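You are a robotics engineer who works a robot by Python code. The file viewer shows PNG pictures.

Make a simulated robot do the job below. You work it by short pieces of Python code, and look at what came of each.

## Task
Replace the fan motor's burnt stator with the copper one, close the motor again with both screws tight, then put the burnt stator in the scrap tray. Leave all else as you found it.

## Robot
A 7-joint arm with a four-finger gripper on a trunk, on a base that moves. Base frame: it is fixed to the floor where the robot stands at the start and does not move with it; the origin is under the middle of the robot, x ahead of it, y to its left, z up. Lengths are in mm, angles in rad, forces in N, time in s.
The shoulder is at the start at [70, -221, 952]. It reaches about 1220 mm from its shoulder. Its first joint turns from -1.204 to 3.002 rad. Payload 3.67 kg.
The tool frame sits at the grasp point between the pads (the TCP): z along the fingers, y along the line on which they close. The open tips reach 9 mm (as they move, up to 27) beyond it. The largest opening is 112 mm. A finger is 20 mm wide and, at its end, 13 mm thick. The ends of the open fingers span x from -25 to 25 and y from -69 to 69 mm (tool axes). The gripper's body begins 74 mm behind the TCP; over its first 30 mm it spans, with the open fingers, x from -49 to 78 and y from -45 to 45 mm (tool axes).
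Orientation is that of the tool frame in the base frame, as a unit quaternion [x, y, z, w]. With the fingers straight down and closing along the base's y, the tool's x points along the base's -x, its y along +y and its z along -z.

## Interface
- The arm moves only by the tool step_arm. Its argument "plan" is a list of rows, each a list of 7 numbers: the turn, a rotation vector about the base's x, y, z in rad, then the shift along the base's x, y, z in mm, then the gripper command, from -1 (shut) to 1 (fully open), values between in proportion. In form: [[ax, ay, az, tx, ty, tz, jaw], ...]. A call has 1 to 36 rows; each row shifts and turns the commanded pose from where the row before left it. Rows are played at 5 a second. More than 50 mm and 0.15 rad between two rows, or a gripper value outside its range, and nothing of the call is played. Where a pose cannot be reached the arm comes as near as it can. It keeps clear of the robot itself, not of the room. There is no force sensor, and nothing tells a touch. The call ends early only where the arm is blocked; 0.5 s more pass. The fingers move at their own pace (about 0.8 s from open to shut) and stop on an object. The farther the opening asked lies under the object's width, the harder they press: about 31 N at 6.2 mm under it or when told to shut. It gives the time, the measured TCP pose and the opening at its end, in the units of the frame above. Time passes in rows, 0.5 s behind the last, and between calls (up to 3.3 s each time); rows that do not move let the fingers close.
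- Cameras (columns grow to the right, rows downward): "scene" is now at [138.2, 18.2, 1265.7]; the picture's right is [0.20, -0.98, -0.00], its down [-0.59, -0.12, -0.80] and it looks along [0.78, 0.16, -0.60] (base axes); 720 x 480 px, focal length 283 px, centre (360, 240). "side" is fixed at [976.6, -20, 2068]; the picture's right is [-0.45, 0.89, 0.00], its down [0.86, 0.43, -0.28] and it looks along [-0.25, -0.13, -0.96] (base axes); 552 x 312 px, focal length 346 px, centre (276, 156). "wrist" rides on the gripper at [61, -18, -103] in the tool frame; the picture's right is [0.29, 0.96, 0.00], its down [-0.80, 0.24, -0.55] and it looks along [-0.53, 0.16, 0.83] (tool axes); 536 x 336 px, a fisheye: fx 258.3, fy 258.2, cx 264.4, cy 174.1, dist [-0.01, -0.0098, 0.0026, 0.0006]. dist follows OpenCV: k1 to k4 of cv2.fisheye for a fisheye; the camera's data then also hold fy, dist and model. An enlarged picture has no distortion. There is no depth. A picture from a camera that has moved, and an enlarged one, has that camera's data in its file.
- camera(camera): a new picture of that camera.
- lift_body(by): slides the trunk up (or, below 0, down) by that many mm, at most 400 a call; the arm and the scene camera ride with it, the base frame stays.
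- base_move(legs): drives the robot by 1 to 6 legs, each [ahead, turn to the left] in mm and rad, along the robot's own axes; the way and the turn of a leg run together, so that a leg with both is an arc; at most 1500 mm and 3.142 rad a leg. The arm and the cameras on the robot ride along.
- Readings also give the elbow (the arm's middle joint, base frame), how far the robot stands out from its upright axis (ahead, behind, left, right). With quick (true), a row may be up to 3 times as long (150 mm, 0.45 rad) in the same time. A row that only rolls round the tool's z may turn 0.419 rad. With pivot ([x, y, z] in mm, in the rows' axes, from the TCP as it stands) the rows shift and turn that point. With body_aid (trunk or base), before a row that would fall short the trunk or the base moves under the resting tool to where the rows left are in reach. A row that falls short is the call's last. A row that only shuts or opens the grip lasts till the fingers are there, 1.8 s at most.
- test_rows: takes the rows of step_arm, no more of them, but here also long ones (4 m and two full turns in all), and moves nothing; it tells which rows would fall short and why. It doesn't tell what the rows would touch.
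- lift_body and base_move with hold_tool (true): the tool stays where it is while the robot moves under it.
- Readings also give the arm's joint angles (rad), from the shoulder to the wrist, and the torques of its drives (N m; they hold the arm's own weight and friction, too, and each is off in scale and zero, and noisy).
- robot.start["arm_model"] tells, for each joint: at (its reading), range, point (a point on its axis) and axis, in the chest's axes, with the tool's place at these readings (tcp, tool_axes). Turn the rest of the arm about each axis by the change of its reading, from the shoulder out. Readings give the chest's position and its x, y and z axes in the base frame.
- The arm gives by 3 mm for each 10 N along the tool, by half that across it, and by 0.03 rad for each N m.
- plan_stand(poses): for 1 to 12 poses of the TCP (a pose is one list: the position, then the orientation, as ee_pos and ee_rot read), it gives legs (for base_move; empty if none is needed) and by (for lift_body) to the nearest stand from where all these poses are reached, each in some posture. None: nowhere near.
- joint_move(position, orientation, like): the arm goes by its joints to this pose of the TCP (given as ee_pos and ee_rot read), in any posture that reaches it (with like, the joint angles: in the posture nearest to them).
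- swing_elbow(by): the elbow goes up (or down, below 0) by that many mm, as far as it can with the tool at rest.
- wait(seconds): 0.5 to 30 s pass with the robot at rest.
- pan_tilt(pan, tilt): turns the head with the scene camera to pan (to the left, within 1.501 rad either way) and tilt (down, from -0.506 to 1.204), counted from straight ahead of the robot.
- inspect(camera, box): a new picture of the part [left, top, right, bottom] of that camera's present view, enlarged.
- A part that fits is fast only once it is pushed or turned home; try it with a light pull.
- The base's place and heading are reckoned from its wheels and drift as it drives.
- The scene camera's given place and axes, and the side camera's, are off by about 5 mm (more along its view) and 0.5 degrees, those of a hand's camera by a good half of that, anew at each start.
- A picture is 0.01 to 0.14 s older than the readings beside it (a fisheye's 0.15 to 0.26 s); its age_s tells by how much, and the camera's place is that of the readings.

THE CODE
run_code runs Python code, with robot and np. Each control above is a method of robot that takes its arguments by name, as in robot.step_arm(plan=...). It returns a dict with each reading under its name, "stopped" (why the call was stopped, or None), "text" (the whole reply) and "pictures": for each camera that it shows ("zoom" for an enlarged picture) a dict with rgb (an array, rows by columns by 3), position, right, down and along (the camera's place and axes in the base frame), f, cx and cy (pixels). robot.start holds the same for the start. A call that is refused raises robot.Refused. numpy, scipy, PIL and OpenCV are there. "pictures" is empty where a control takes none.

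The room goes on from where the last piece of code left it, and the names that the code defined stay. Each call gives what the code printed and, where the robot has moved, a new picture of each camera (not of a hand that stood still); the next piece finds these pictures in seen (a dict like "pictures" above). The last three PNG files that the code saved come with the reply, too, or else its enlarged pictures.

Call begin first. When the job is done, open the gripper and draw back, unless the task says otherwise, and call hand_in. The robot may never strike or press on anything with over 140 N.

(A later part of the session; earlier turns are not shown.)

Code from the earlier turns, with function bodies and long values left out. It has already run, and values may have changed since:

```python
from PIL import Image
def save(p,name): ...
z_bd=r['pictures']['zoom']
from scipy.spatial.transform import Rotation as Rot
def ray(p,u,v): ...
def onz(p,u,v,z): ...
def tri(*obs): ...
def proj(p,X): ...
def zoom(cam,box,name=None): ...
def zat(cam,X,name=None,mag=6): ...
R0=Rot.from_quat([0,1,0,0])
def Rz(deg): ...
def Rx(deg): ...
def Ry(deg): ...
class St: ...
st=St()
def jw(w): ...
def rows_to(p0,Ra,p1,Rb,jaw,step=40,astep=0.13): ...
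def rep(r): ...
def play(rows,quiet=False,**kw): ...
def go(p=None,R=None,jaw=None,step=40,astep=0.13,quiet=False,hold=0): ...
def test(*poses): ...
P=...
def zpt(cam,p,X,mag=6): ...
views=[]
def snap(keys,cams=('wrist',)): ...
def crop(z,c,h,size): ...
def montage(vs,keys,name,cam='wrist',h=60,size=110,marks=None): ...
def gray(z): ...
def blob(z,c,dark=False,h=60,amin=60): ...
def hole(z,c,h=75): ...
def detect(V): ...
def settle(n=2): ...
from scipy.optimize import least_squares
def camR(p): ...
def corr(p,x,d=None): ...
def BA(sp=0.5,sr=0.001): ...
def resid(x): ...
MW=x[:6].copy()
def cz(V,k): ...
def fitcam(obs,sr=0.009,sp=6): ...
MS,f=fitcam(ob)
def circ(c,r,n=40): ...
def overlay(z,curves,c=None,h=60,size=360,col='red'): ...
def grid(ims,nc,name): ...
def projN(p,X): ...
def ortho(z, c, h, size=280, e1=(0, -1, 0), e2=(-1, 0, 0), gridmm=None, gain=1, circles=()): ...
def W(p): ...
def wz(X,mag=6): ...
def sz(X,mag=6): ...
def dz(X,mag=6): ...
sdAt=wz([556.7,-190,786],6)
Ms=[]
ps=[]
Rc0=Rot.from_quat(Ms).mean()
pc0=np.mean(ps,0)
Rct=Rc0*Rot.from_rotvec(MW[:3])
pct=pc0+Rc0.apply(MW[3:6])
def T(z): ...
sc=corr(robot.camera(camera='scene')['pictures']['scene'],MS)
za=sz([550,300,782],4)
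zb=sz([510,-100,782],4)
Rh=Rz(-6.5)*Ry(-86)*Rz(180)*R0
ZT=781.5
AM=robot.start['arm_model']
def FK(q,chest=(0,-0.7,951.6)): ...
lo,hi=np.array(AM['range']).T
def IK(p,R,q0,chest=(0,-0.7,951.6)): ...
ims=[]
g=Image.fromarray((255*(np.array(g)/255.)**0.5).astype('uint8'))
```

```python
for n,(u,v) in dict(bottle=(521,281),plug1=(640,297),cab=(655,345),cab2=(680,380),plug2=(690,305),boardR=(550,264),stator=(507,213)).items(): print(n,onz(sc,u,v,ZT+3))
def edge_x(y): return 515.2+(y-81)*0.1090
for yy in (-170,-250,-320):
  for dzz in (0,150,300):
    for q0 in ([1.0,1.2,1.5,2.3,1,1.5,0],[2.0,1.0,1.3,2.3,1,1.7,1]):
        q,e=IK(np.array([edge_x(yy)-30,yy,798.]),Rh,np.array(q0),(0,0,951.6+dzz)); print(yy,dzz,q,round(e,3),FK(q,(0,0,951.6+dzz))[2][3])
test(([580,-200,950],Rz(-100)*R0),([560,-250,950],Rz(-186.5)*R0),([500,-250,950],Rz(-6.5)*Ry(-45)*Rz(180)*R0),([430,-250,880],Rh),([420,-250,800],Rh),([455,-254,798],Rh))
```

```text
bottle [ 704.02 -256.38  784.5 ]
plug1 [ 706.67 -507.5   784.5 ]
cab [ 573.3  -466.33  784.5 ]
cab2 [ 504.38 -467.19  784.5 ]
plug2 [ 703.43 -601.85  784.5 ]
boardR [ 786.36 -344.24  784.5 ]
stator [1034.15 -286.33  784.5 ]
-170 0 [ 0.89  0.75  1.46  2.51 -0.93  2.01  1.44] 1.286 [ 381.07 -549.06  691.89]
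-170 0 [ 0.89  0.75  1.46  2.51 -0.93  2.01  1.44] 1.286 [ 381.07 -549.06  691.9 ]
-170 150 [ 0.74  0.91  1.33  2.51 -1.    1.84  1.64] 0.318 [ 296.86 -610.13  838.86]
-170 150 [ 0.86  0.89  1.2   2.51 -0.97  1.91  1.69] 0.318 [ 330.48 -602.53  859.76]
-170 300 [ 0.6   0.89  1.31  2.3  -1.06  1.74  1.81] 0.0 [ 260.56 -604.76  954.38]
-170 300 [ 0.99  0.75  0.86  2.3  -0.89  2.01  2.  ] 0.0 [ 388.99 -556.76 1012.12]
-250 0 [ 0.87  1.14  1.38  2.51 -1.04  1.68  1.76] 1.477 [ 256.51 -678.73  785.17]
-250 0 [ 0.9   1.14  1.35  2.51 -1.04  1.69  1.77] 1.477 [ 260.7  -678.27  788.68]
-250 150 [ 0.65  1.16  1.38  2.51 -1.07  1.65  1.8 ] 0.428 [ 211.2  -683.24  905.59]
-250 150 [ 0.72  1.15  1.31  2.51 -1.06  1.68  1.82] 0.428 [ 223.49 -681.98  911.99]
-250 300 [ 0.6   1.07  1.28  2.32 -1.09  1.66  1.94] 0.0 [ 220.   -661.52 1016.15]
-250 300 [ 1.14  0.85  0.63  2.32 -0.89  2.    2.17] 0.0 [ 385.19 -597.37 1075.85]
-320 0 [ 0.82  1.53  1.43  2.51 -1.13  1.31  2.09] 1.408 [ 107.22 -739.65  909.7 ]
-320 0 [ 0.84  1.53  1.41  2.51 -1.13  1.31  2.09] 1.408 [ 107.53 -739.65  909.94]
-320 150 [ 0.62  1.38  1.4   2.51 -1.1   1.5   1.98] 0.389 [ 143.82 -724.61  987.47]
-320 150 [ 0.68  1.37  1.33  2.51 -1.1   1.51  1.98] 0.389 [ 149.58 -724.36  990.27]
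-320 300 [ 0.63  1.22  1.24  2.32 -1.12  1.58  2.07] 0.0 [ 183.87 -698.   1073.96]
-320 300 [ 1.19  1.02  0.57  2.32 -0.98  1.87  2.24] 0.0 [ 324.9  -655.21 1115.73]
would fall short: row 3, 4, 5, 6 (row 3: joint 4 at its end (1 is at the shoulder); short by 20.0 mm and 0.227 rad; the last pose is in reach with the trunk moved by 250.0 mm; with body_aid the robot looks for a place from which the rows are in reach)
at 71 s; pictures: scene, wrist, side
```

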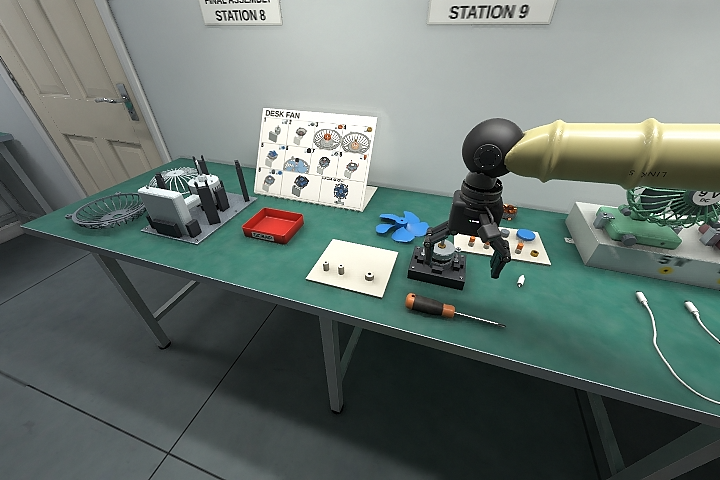

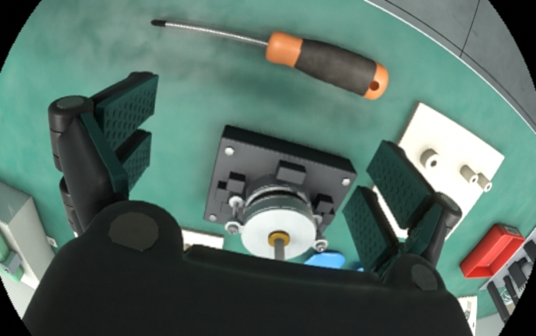

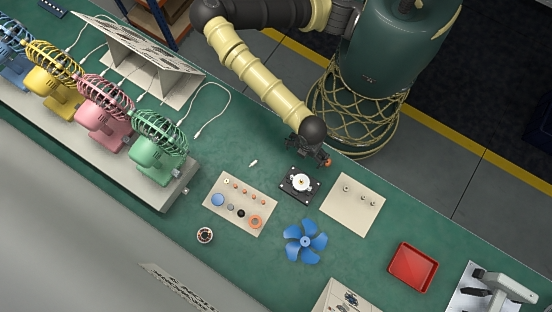

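```python
st.p=st.p+np.array([-1.4,0.6,0.6])
def sync(r):
    st.last=r; st.p=np.array(r['ee_pos'],float); st.R=Rot.from_quat(r['ee_rot'])
go([600,-90,930])
r=robot.lift_body(by=300,hold_tool=True); print(r['text']); st.last=r
Rh=Rz(-6.2)*Ry(-86)*Rz(180)*R0
test(([568,-28,900],Rz(-94.9)*R0),([568,-28,810],Rz(-94.9)*R0),([568,-28,900],Rz(-94.9)*R0),([472,-300,900],Rz(-6.2)*R0),([472,-300,810],Rz(-6.2)*R0),([472,-300,900],Rz(-6.2)*R0),([520,-300,930],Rz(-100)*R0),([520,-300,930],Rz(-186.2)*R0),([480,-300,900],Rz(-6.2)*Ry(-45)*Rz(180)*R0),([430,-296,860],Rh),([410,-293,800],Rh),([447,-297,798],Rh))
```

```text
t 71.7 pos [599.8 -88.9 927.7] err [-0.2  1.1 -2.3] rerr(deg) [-0.01 -0.11 -0.3 ] w 111.8 stop None
   q [ 2.17  0.71  1.29  2.06  2.02  1.48 -1.77] tau [35.9  -7.28 18.85 -8.43 -0.13  0.04  0.04]
t: 76.9
ee_pos: [599.3, -88.4, 927.4]
ee_rot: [0.055, 0.999, 0.0, 0.001]
gripper_width: 111.8
joint angles: [1.826, 0.66, 1.051, 2.117, 1.559, 1.162, -1.625]
joint torques: [39.26, -3.11, 18.4, -1.5, -0.09, 0.01, 0.08]
elbow: [492.7, -514.6, 1342.4]
trunk travel left (down, up): [-700.0, 140.0]
robot x, y, heading: [0.3, -0.7, 0.002]
stands out: [651.0, 280.0, 300.0, 608.0]
chest position: [1.1, -0.0, 1249.4]
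chest axes: [[1.0, 0.0, -0.0002], [0.0, 1.0, 0.0005], [0.0002, -0.0005, 1.0]]
head pan, tilt: [0.206, 0.644]
would fall short: row 9, 10, 11, 12 (row 9: joint 4 at its end (1 is at the shoulder); short by 27.0 mm and 0.419 rad; another posture of the arm reaches the last pose; with body_aid the robot looks for a place from which the rows are in reach)
at 77 s; pictures: scene, wrist, side
```

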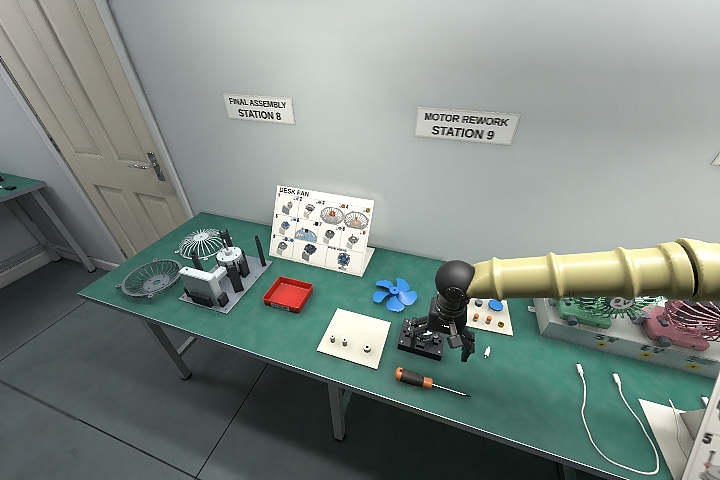

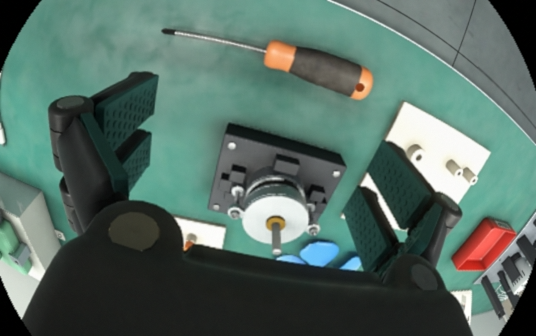

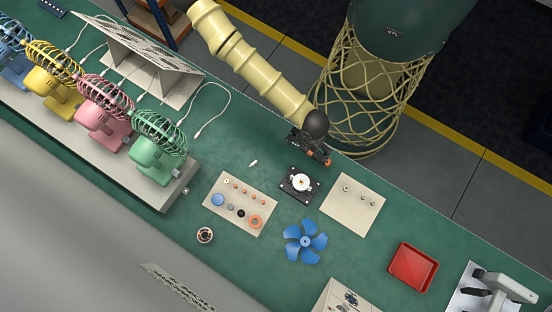

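```python
r=robot.lift_body(by=40,hold_tool=True); st.last=r; rep(r)
test(([568,-28,900],Rz(-94.9)*R0),([568,-28,810],Rz(-94.9)*R0),([568,-28,900],Rz(-94.9)*R0),([472,-300,860],Rz(-6.2)*R0),([472,-300,810],Rz(-6.2)*R0),([472,-300,860],Rz(-6.2)*R0),([560,-300,900],Rz(-100)*R0),([560,-300,900],Rz(-186.2)*R0),([580,-310,900],Rz(-6.2)*Ry(-45)*Rz(180)*R0),([540,-310,880],Rh),([400,-293,850],Rh),([400,-293,800],Rh),([447,-297,798],Rh))
```

```text
t 78.2 pos [599.4 -88.7 927.5] err [-0.6  1.3 -2.5] rerr(deg) [-0.01 -0.11 -0.3 ] w 111.8 stop None
   q [ 1.78  0.64  1.02  2.1   1.5   1.12 -1.61] tau [40.07 -2.43 18.62 -0.23 -0.2   0.01  0.09]
every row is in reach
at 78 s; pictures: scene, wrist, side
```

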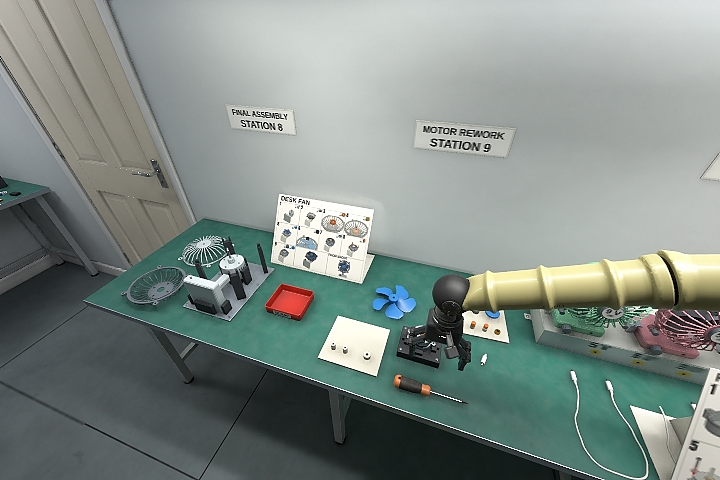

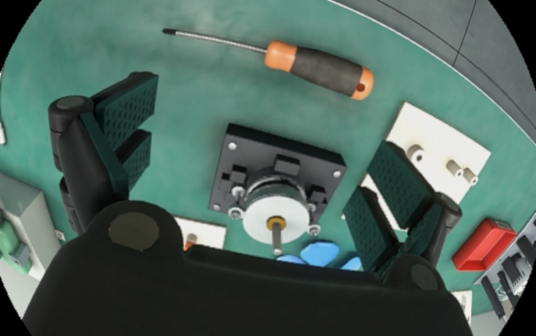

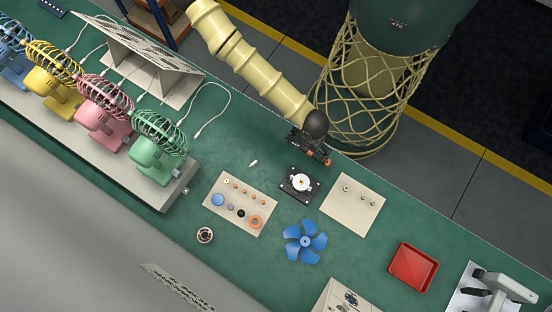

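```python
robot.pan_tilt(pan=-0.1,tilt=0.95)
go([568,-28,900],Rz(-94.9)*R0,quiet=True)
ims=[]
for w in (70,50,32,10,0):
    r=go(jaw=jw(w),hold=4,quiet=True); 
    z=T(zoom('wrist',[160,40,380,260]))
    ims.append(ortho(z,[25,0,10],45,size=450,e1=(0,1,0),e2=(0,0,-1),gridmm=5,gain=1.8)); print(w,r['gripper_width'])
grid(ims,3,'a.png')
go(jaw=jw(56),hold=3)
```

```text
70 69.5
50 49.6
32 31.7
10 9.3
0 0.0
t 90.5 pos [566.5 -27.2 898.1] err [-1.5  0.8 -1.9] rerr(deg) [ 0.15 -0.17 -0.04] w 55.8 stop None
   q [1.67 0.55 1.08 2.1  1.41 1.15 0.09] tau [39.84 -1.27 18.45  1.02 -0.24 -0.09  0.09]
at 91 s; pictures: scene, wrist, side, a.png
```

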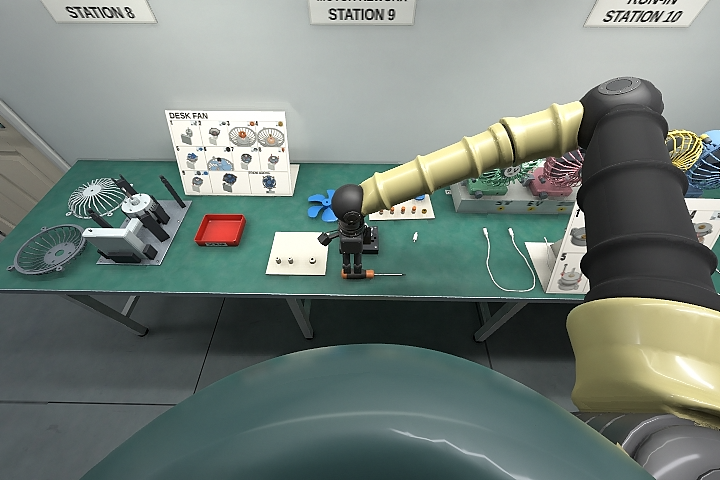

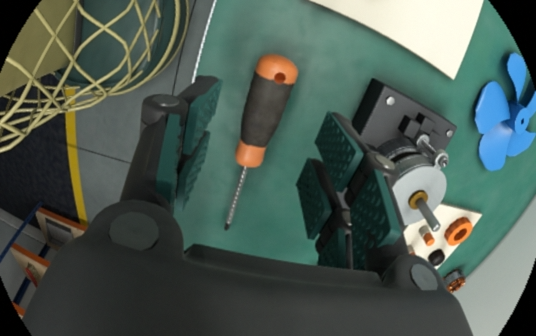

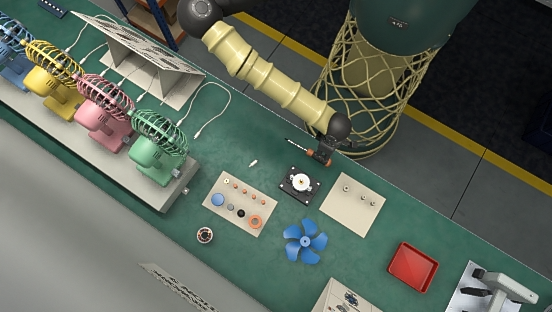

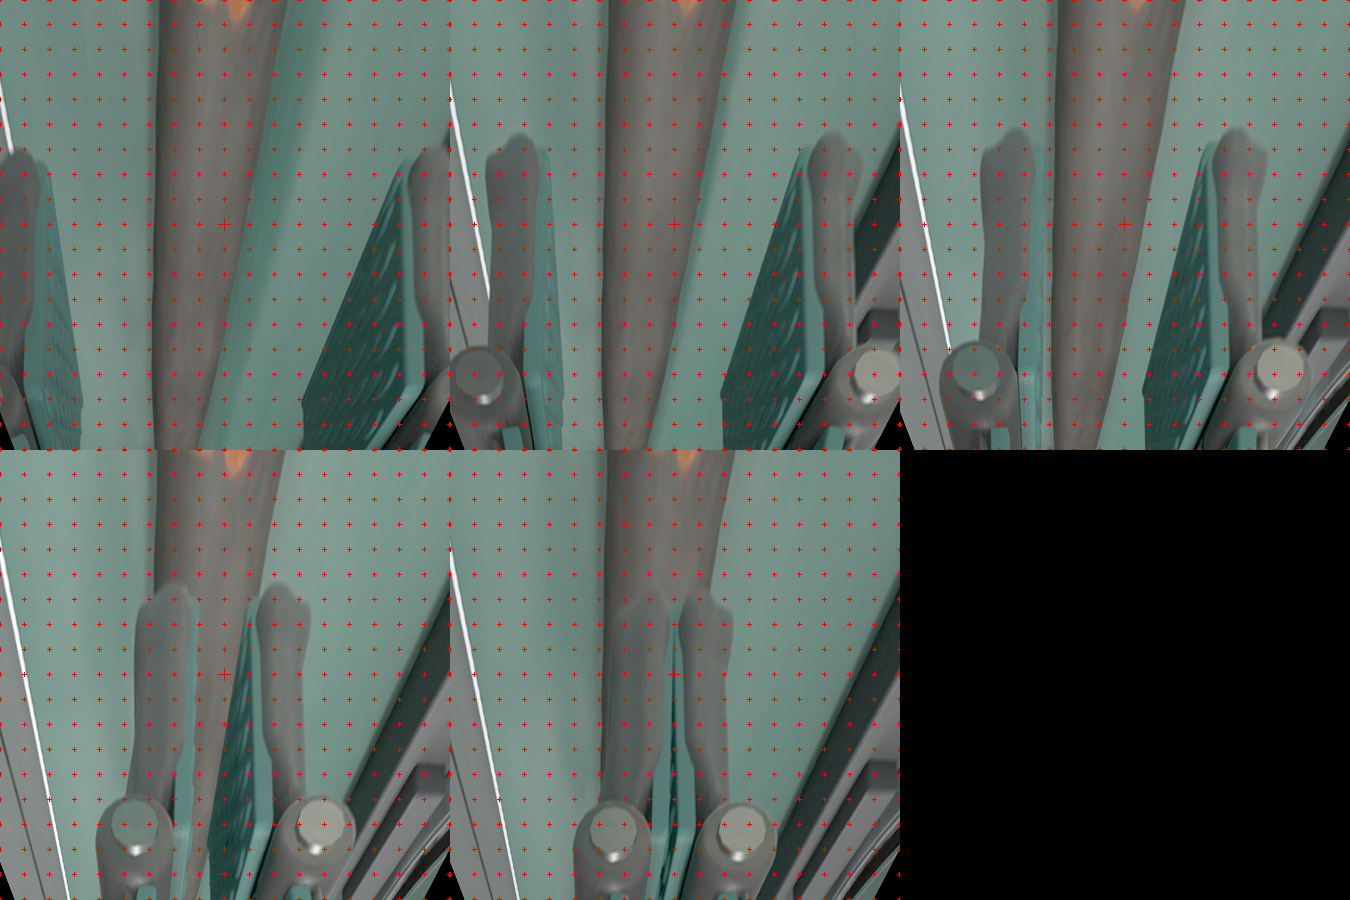

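```python
def wcam(): return robot.camera(camera='wrist')['pictures']['wrist']
def meas(r=None):
    r=r or st.last; p=r['pictures'].get('wrist') or wcam()
    Rm=Rot.from_matrix(camR(p))*Rc0.inv(); Rr=Rot.from_quat(r['ee_rot'])
    Rm=Rot.from_quat([Rm.as_quat(),Rr.as_quat()]).mean()
    return (np.array(r['ee_pos'])+np.array(p['position'])-Rm.apply(pc0))/2,Rm
def fine(p,R=None,n=3,tol=0.7,gain=0.8,quiet=False):
    p=np.array(p,float)
    for i in range(n):
        m,Rm=meas(); e=p-m
        er=np.zeros(3) if R is None else (R*Rm.inv()).as_rotvec()
        if np.abs(e).max()<tol and np.abs(er).max()<0.004: break
        if np.abs(er).max()<0.004: er*=0
        go(st.p+gain*e,Rot.from_rotvec(gain*er)*st.R,quiet=True,hold=3)
    m,Rm=meas()
    if not quiet: print('fine: at',m,'err',m-p,'cmd-off',st.p-p,'rerr',None if R is None else np.degrees((Rm*R.inv()).as_rotvec()),'w',st.last['gripper_width'])
    return m
sdB=wz([566,-70,795],1.8)
ortho(sdB,[566,-90,796],120,size=1080,gridmm=10).crop((0,380,1080,700)).save('c.png')
print(meas())
```

```text
(array([566.15, -27.41, 898.37]), Rotation.from_matrix(array([[ 0.09,  1.  ,  0.  ],
                            [ 1.  , -0.09,  0.  ],
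                            [ 0.  ,  0.  , -1.  ]])))
at 91 s; pictures: c.png
```

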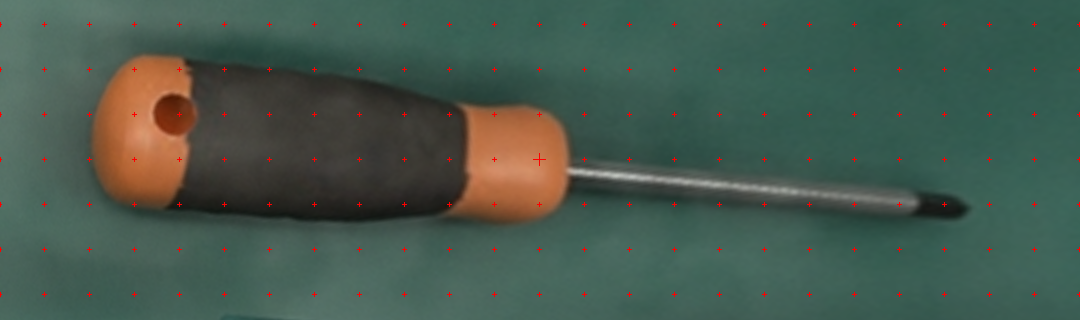

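```python
Rp=Rz(-94.9)*R0
go([569.5,-28.5,840],Rp,step=25); fine([568.8,-28,840],Rp)
go(st.p+[0,0,-27],step=10); fine([568.8,-28,812],Rp)
z=sz([568,-40,800],6); save(z,'a.png')
```

```text
t 91.7 pos [568.9 -26.1 838.1] err [-0.6  2.4 -1.9] rerr(deg) [ 0.08 -0.08 -0.29] w 55.8 stop None
   q [1.6  0.52 1.04 2.05 1.34 1.1  0.1 ] tau [40.69 -0.57 18.    2.08 -0.3  -0.17  0.12]
fine: at [569.49 -27.98 839.24] err [ 0.69  0.02 -0.76] cmd-off [ 0.18 -1.83  2.29] rerr [ 0.07 -0.07 -0.23] w 55.8
t 95.3 pos [569.6 -27.7 813.9] err [ 0.62  2.13 -1.39] rerr(deg) [ 0.14  0.02 -0.48] w 55.8 stop None
   q [1.58 0.51 1.02 2.03 1.31 1.08 0.1 ] tau [40.64 -0.5  17.97  2.53 -0.29 -0.12  0.07]
fine: at [568.73 -28.42 811.11] err [-0.07 -0.42 -0.89] cmd-off [ 0.44 -1.91  2.08] rerr [ 0.3  -0.03 -0.17] w 55.8
at 98 s; pictures: scene, wrist, side, a.png
```

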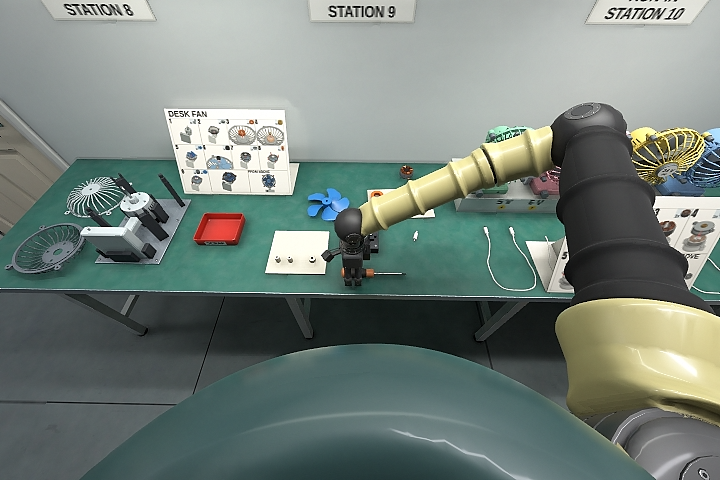

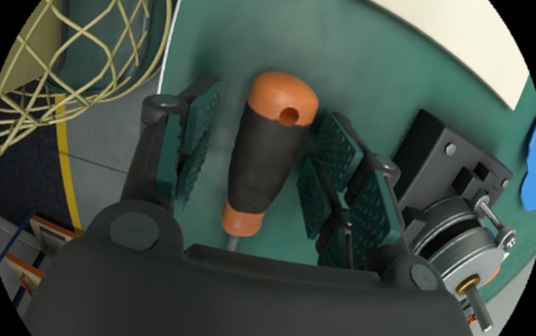

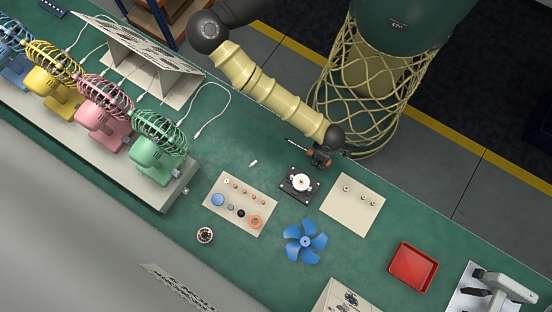

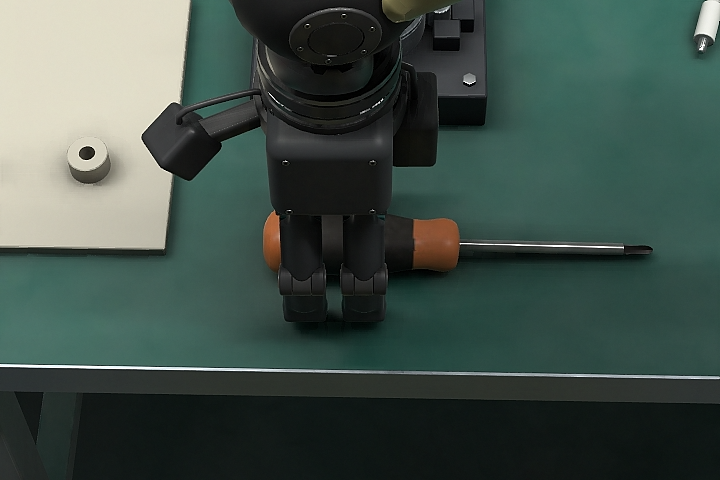

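```python
r=go(jaw=jw(36),hold=2); r=go(jaw=-1,hold=4); sd_pick=meas(); print(sd_pick[0])
save(wcam(),'b.png')
go(st.p+[0,0,60],step=15)
z=zoom('scene',[530,170,720,300],'a.png')
```

```text
t 99.0 pos [569.9 -28.7 810.1] err [ 0.66  1.21 -3.98] rerr(deg) [ 0.17 -0.08 -0.45] w 35.5 stop None
   q [1.57 0.51 1.01 2.03 1.31 1.07 0.1 ] tau [40.08 -0.23 17.65  2.25 -0.2  -0.08  0.1 ]
t 100.4 pos [569.3 -28.3 810.5] err [ 0.06  1.61 -3.58] rerr(deg) [ 0.17 -0.08 -0.45] w 34.1 stop None
   q [1.57 0.51 1.01 2.03 1.31 1.07 0.11] tau [40.24 -0.45 17.21  2.22 -0.35  0.12  0.03]
[568.26 -28.49 811.27]
t 101.7 pos [569.9 -25.1 869.9] err [ 0.66  4.81 -4.18] rerr(deg) [ 0.17 -0.08 -0.45] w 0.0 stop None
   q [1.65 0.53 1.05 2.08 1.39 1.12 0.09] tau [40.   -1.4  18.22  1.07 -0.15 -0.02  0.07]
at 102 s; pictures: scene, wrist, side, b.png, a.png
```

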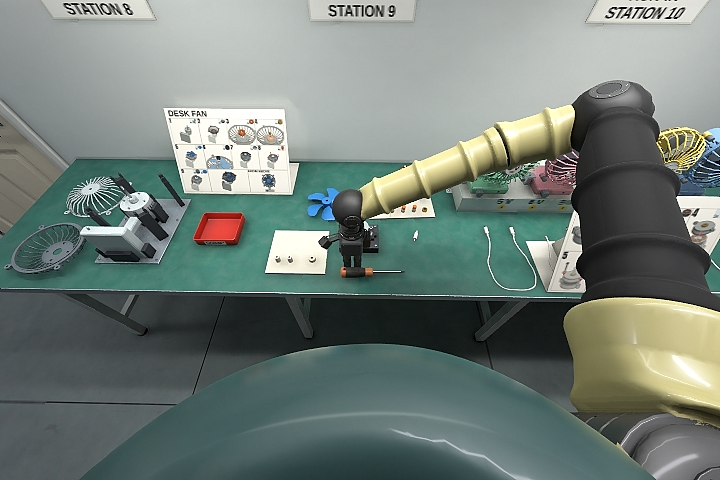

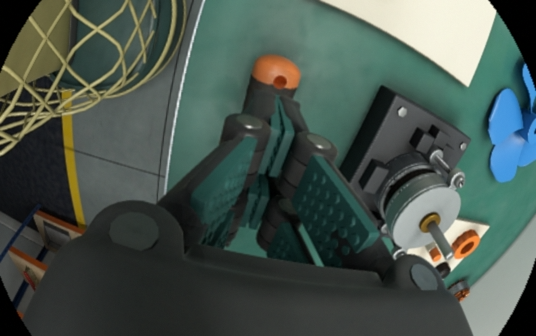

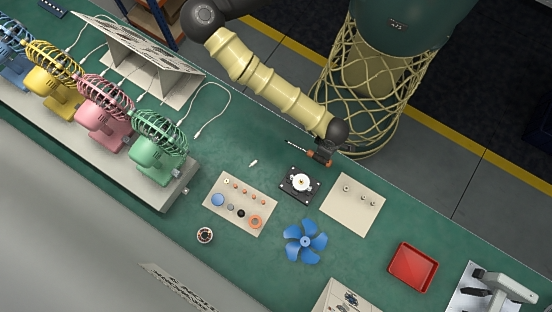

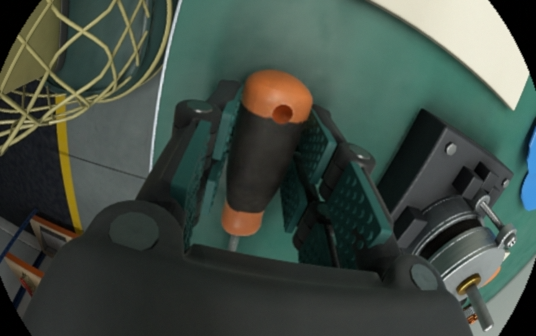

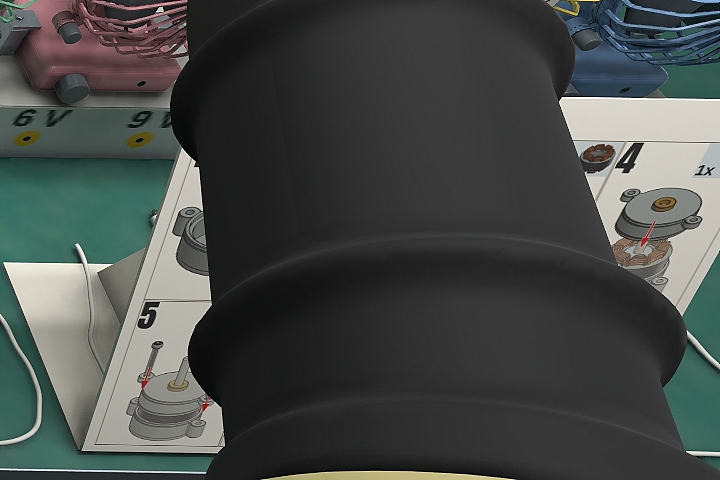

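```python
old=dict(wcam()); old['rgb']=np.array(Image.open('b.png'))
Image.open('b.png').crop((150,50,410,260)).resize((1040,840),Image.BICUBIC).point(lambda v:int(255*(v/255)**0.6)).save('a.png')
ortho(T(old),[25,0,10],45,size=720,e1=(0,1,0),e2=(0,0,-1),gridmm=5,gain=1.8).save('d.png')
z=sz([568,-60,800],6); save(z,'c.png')
```

```text
at 102 s; pictures: a.png, d.png, c.png
```

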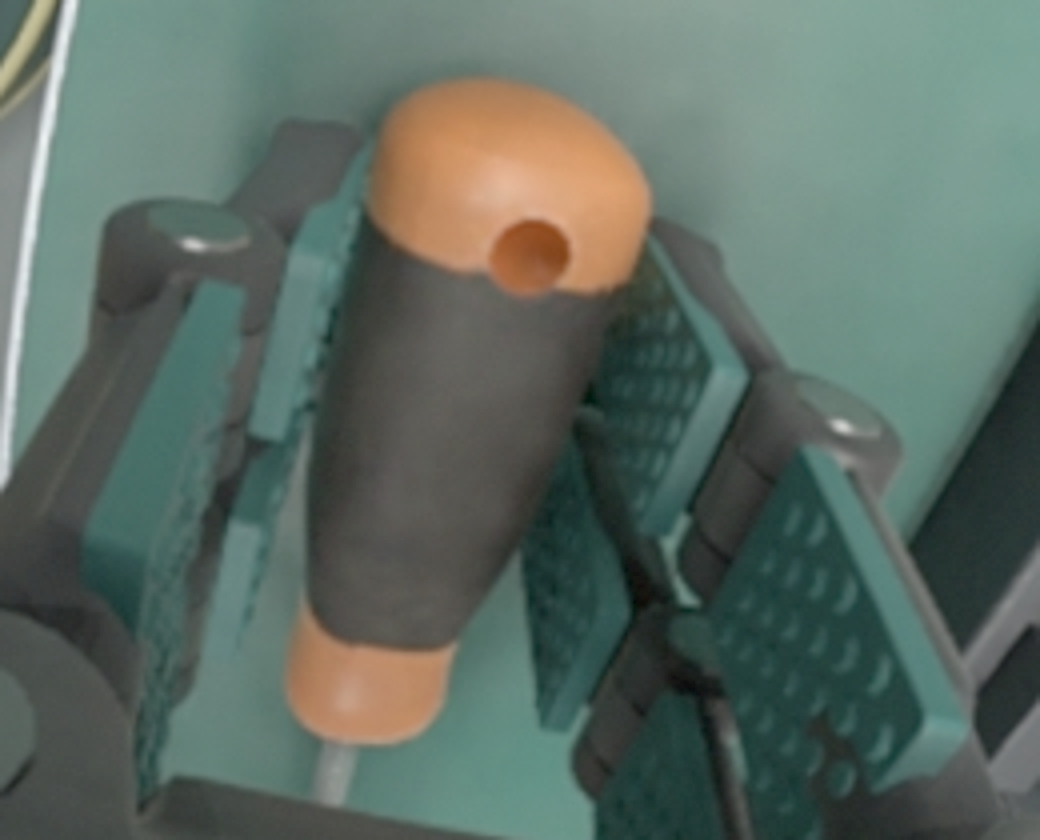

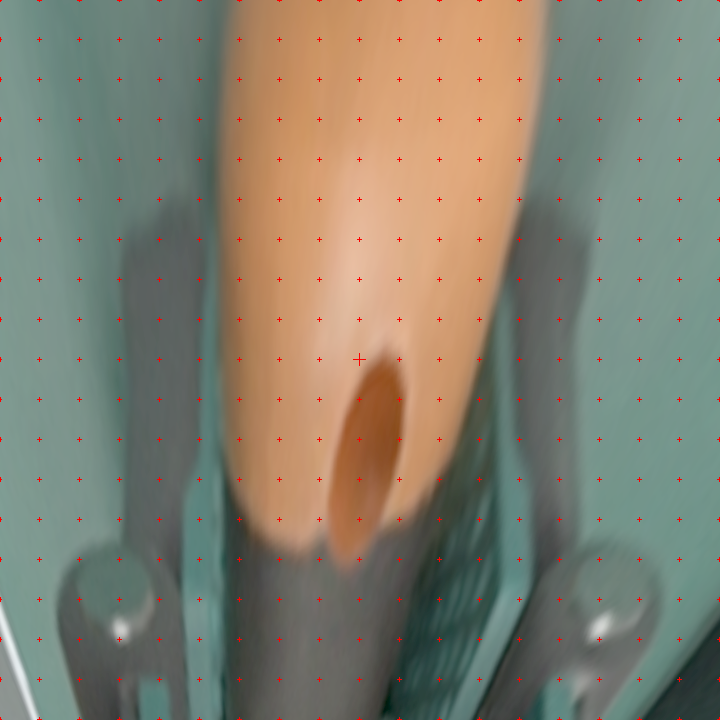

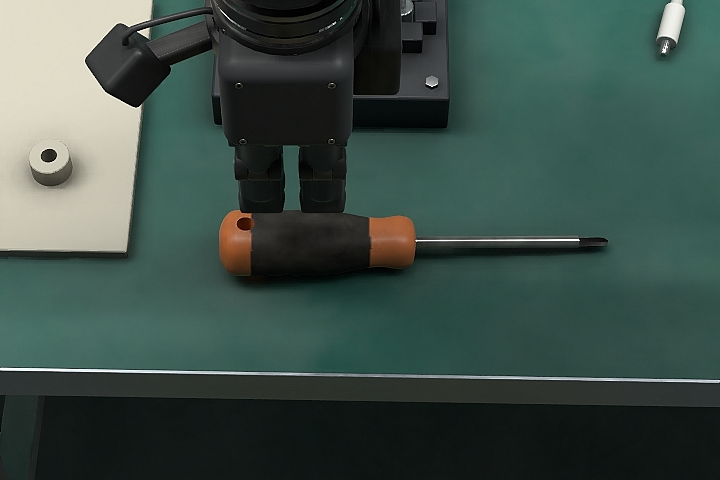

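```python
go(jaw=jw(70),hold=2,quiet=True)
go([580,-50,880],Rz(-4.9)*R0); settle(1)
sdC=wz([570,-40,797],3); 
ortho(sdC,[570,-40,797],60,size=960,gridmm=5,gain=1.5).crop((0,260,960,700)).save('a.png')
go([590,30,850],Rx(-50)*Rz(85.1-180)*R0); settle(1)
sdD=wz([572,-10,797],3); save(sdD,'b.png'); print(sdC['position'],sdD['position'])
```

```text
t 106.4 pos [578.2 -47.7 877.5] err [-1.8  2.3 -2.5] rerr(deg) [-0.11  0.12 -0.14] w 70.6 stop None
   q [ 1.74  0.53  0.96  2.08  1.44  1.04 -1.51] tau [40.4  -2.01 17.63  0.27 -0.28  0.02  0.12]
t 110.7 pos [589.8  29.4 848.6] err [-0.2 -0.6 -1.4] rerr(deg) [ 0.14  0.   -0.28] w 70.6 stop None
   q [ 1.64 -0.05  0.87  1.65  1.67  1.74  0.16] tau [43.85 -0.3  15.42 -1.63 -0.18  1.14  0.07]
[519.99 -58.99 981.91] [578.23 147.56 870.79]
at 112 s; pictures: scene, wrist, side, a.png, b.png
```

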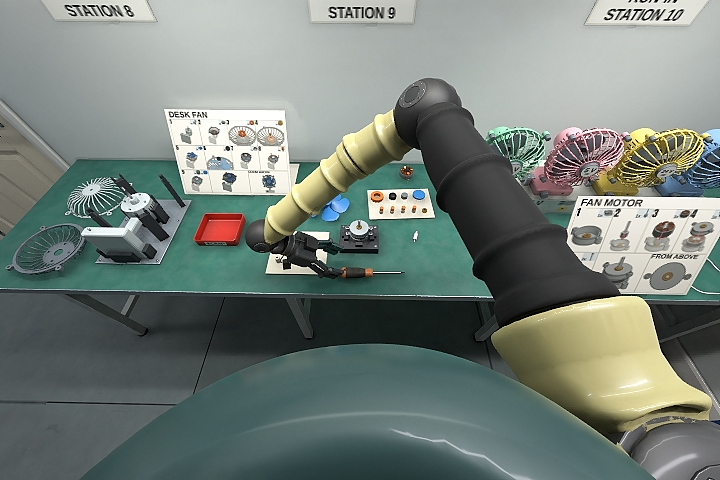

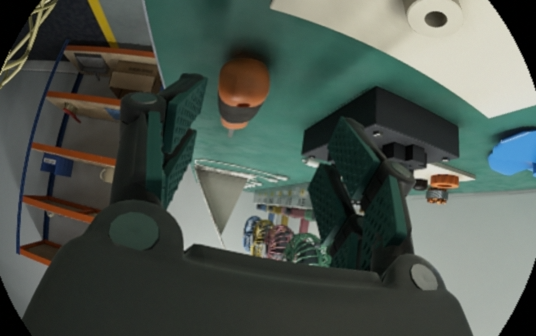

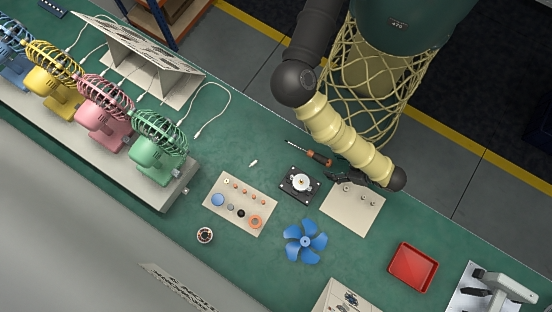

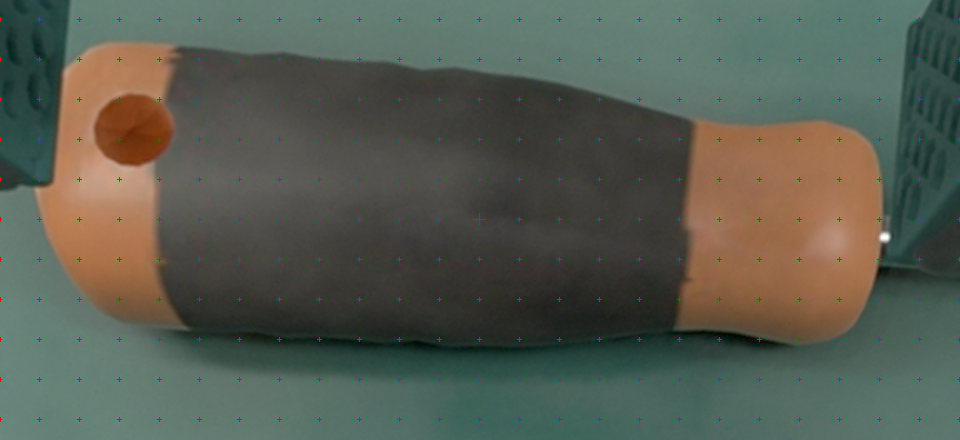

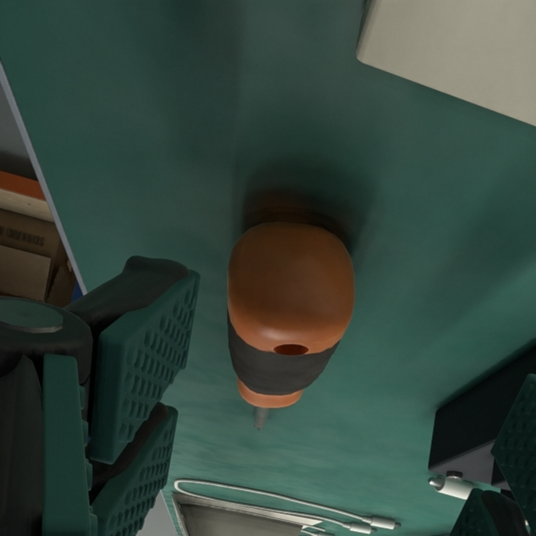

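```python
z=zoom('scene',[560,190,720,297],'a.png')
z=zoom('scene',[600,195,720,275]); Image.fromarray(z['rgb']).resize((1440,960),Image.BICUBIC).save('b.png')
```

```text
at 112 s; pictures: a.png, b.png
```

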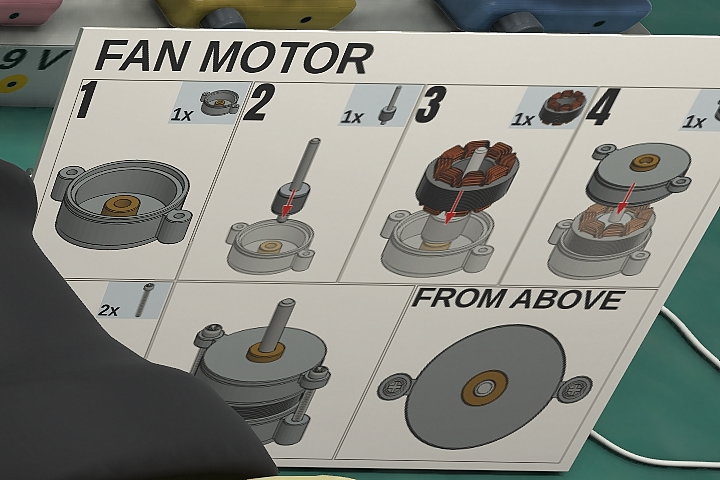

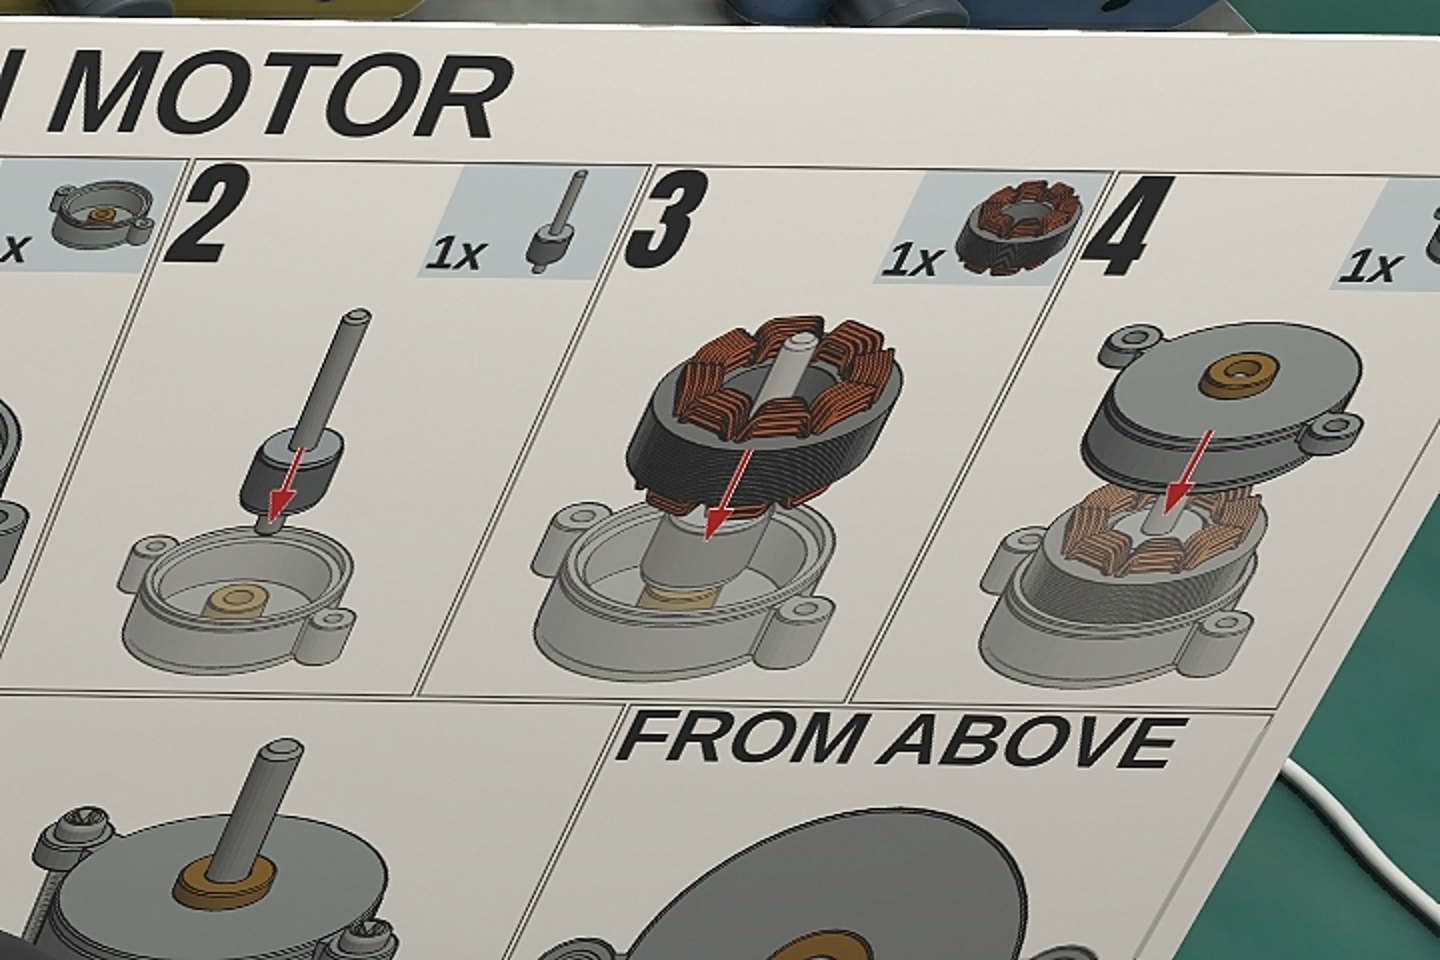

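```python
go([580,0,900],Rp,jaw=jw(56),quiet=True)
go([571.5,-37,845],Rp,step=25,quiet=True); fine([571.3,-35,845],Rp)
sdB=wz([566,-70,795],1.8)
ortho(sdB,[570,-90,797],120,size=1080,gridmm=10).crop((0,380,1080,700)).save('c.png')
print(sz([568,-60,800],6) is None)
print(tri((sdD,359,60),(corr(z_bd,MS),523,447)), tri((sdD,358,50),(corr(z_bd,MS),525,436)))
```

```text
fine: at [571.24 -33.89 844.17] err [-0.06  1.11 -0.83] cmd-off [-0.48 -1.23 -0.46] rerr [-0.09 -0.04  0.01] w 56.3
False
(array([578.39,  60.06, 784.15]), array([1.9, 1.9])) (array([579.5 ,  61.11, 785.99]), array([0.49, 0.49]))
at 117 s; pictures: scene, wrist, side, c.png
```

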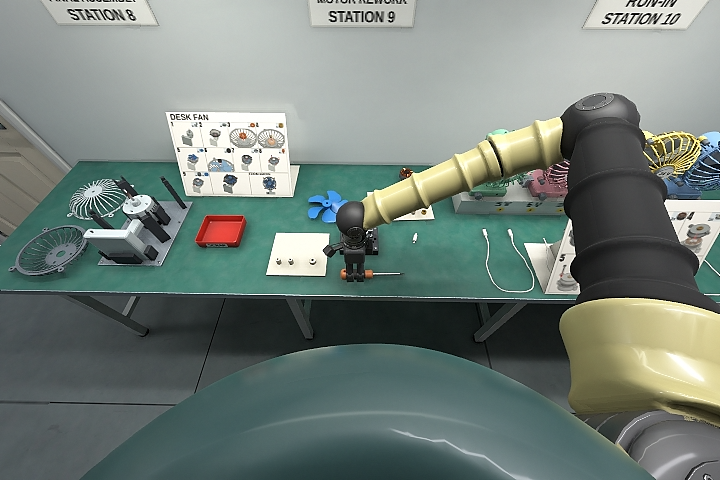

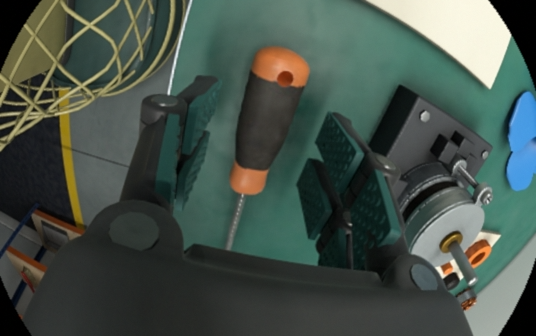

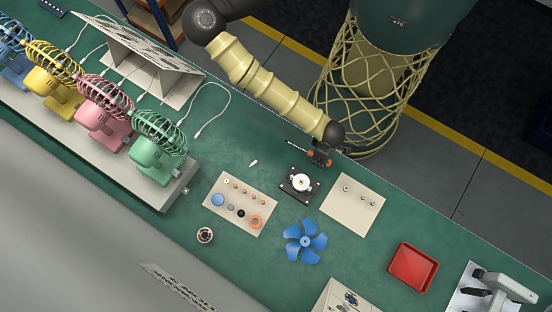

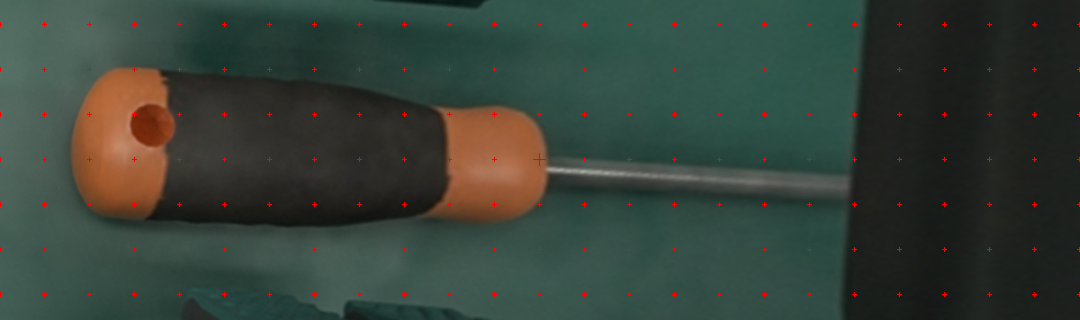

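```python
Rp=Rz(-93.3)*R0
go(st.p+[0,0,-28],Rp,step=10,quiet=True); fine([571.4,-33,811],Rp)
ims=[]
def fview(): 
    z=T(zoom('wrist',[160,40,380,260])); ims.append(Image.fromarray(z['rgb']).point(lambda v:int(255*(v/255)**0.6))); return z
r=go(jaw=-1); fview()
r=robot.wait(seconds=1.5); rep(r)
r=go(st.p+[0,0,4],step=2); fview()
r=go(st.p+[0,0,4],step=2); fview()
r=robot.wait(seconds=1.5); rep(r); fview()
grid(ims,2,'a.png')
```

```text
fine: at [570.92 -33.64 810.76] err [-0.48 -0.64 -0.24] cmd-off [-0.59 -2.37  1.26] rerr [-0.    0.08  0.22] w 56.3
t 121.9 pos [570.7 -33.8 811.1] err [-0.11  1.57 -1.16] rerr(deg) [-0.09  0.27 -0.27] w 33.3 stop None
   q [1.58 0.51 0.99 2.02 1.31 1.05 0.06] tau [41.13 -0.37 17.59  2.01 -0.3   0.01  0.04]
t 123.4 pos [570.8 -33.9 811. ] err [-0.01  1.47 -1.26] rerr(deg) [-0.09  0.27 -0.27] w 33.3 stop None
   q [1.58 0.51 0.99 2.02 1.31 1.05 0.06] tau [40.6  -0.86 17.46  2.42 -0.23 -0.07  0.09]
t 124.0 pos [570.4 -34.3 814.2] err [-0.41  1.07 -2.06] rerr(deg) [-0.09  0.27 -0.27] w 33.3 stop None
   q [1.58 0.51 0.99 2.02 1.31 1.06 0.06] tau [40.42 -0.75 17.85  2.03 -0.16  0.01  0.11]
t 124.7 pos [569.3 -33.2 817.1] err [-1.51  2.17 -3.16] rerr(deg) [-0.09  0.27 -0.27] w 33.3 stop None
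   q [1.59 0.51 1.   2.03 1.31 1.06 0.06] tau [40.7  -1.28 17.79  1.97 -0.2   0.04  0.09]
t 126.2 pos [569.3 -33.3 816.9] err [-1.51  2.07 -3.36] rerr(deg) [-0.09  0.27 -0.27] w 33.3 stop None
   q [1.59 0.51 1.   2.03 1.31 1.06 0.06] tau [40.99 -0.77 17.94  2.61 -0.27 -0.05  0.07]
at 126 s; pictures: scene, wrist, side, a.png
```

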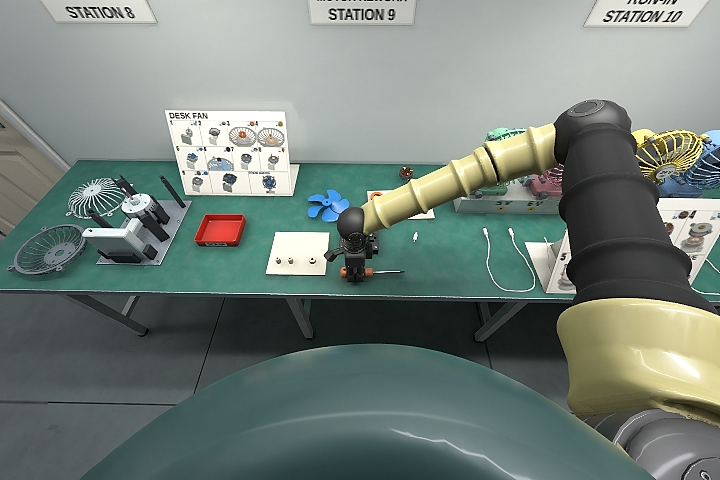

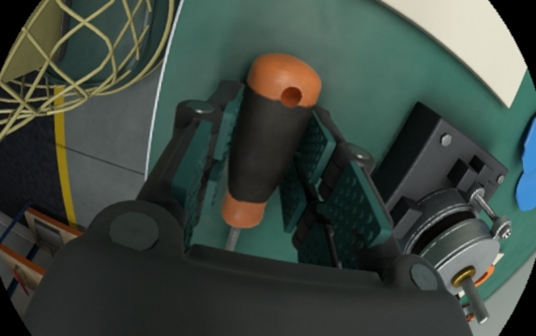

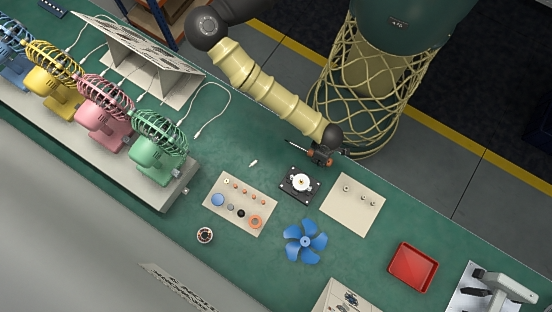

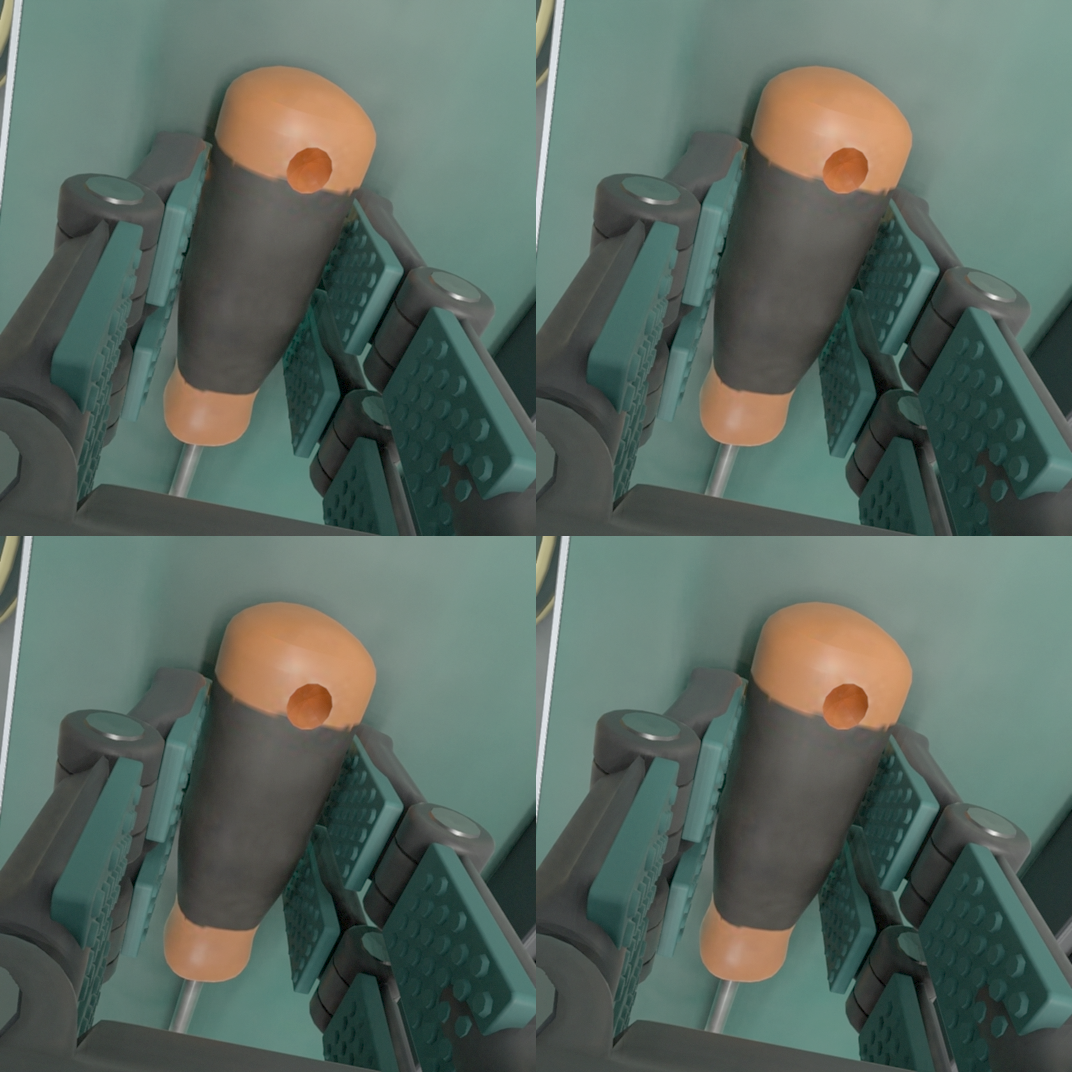

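```python
ims=[]
r=go(st.p+[0,0,15],step=4); fview()
r=robot.wait(seconds=2); rep(r); fview()
grid(ims,2,'a.png')
z=sz([568,-90,810],6); save(z,'c.png'); z2_=dz([560,-150,800],6); save(z2_,'d.png')
```

```text
t 127.6 pos [569.1 -33.7 834. ] err [-1.71  1.67 -1.26] rerr(deg) [-0.09  0.27 -0.27] w 33.3 stop None
   q [1.61 0.52 1.   2.05 1.33 1.07 0.06] tau [40.92 -1.17 17.71  2.   -0.22 -0.01  0.14]
t 129.6 pos [569.3 -34.  833.5] err [-1.51  1.37 -1.76] rerr(deg) [-0.09  0.27 -0.27] w 33.3 stop None
   q [1.61 0.52 1.   2.05 1.33 1.07 0.06] tau [40.8  -1.28 17.98  2.12 -0.2  -0.06  0.09]
at 130 s; pictures: scene, wrist, side, a.png, c.png, d.png
```

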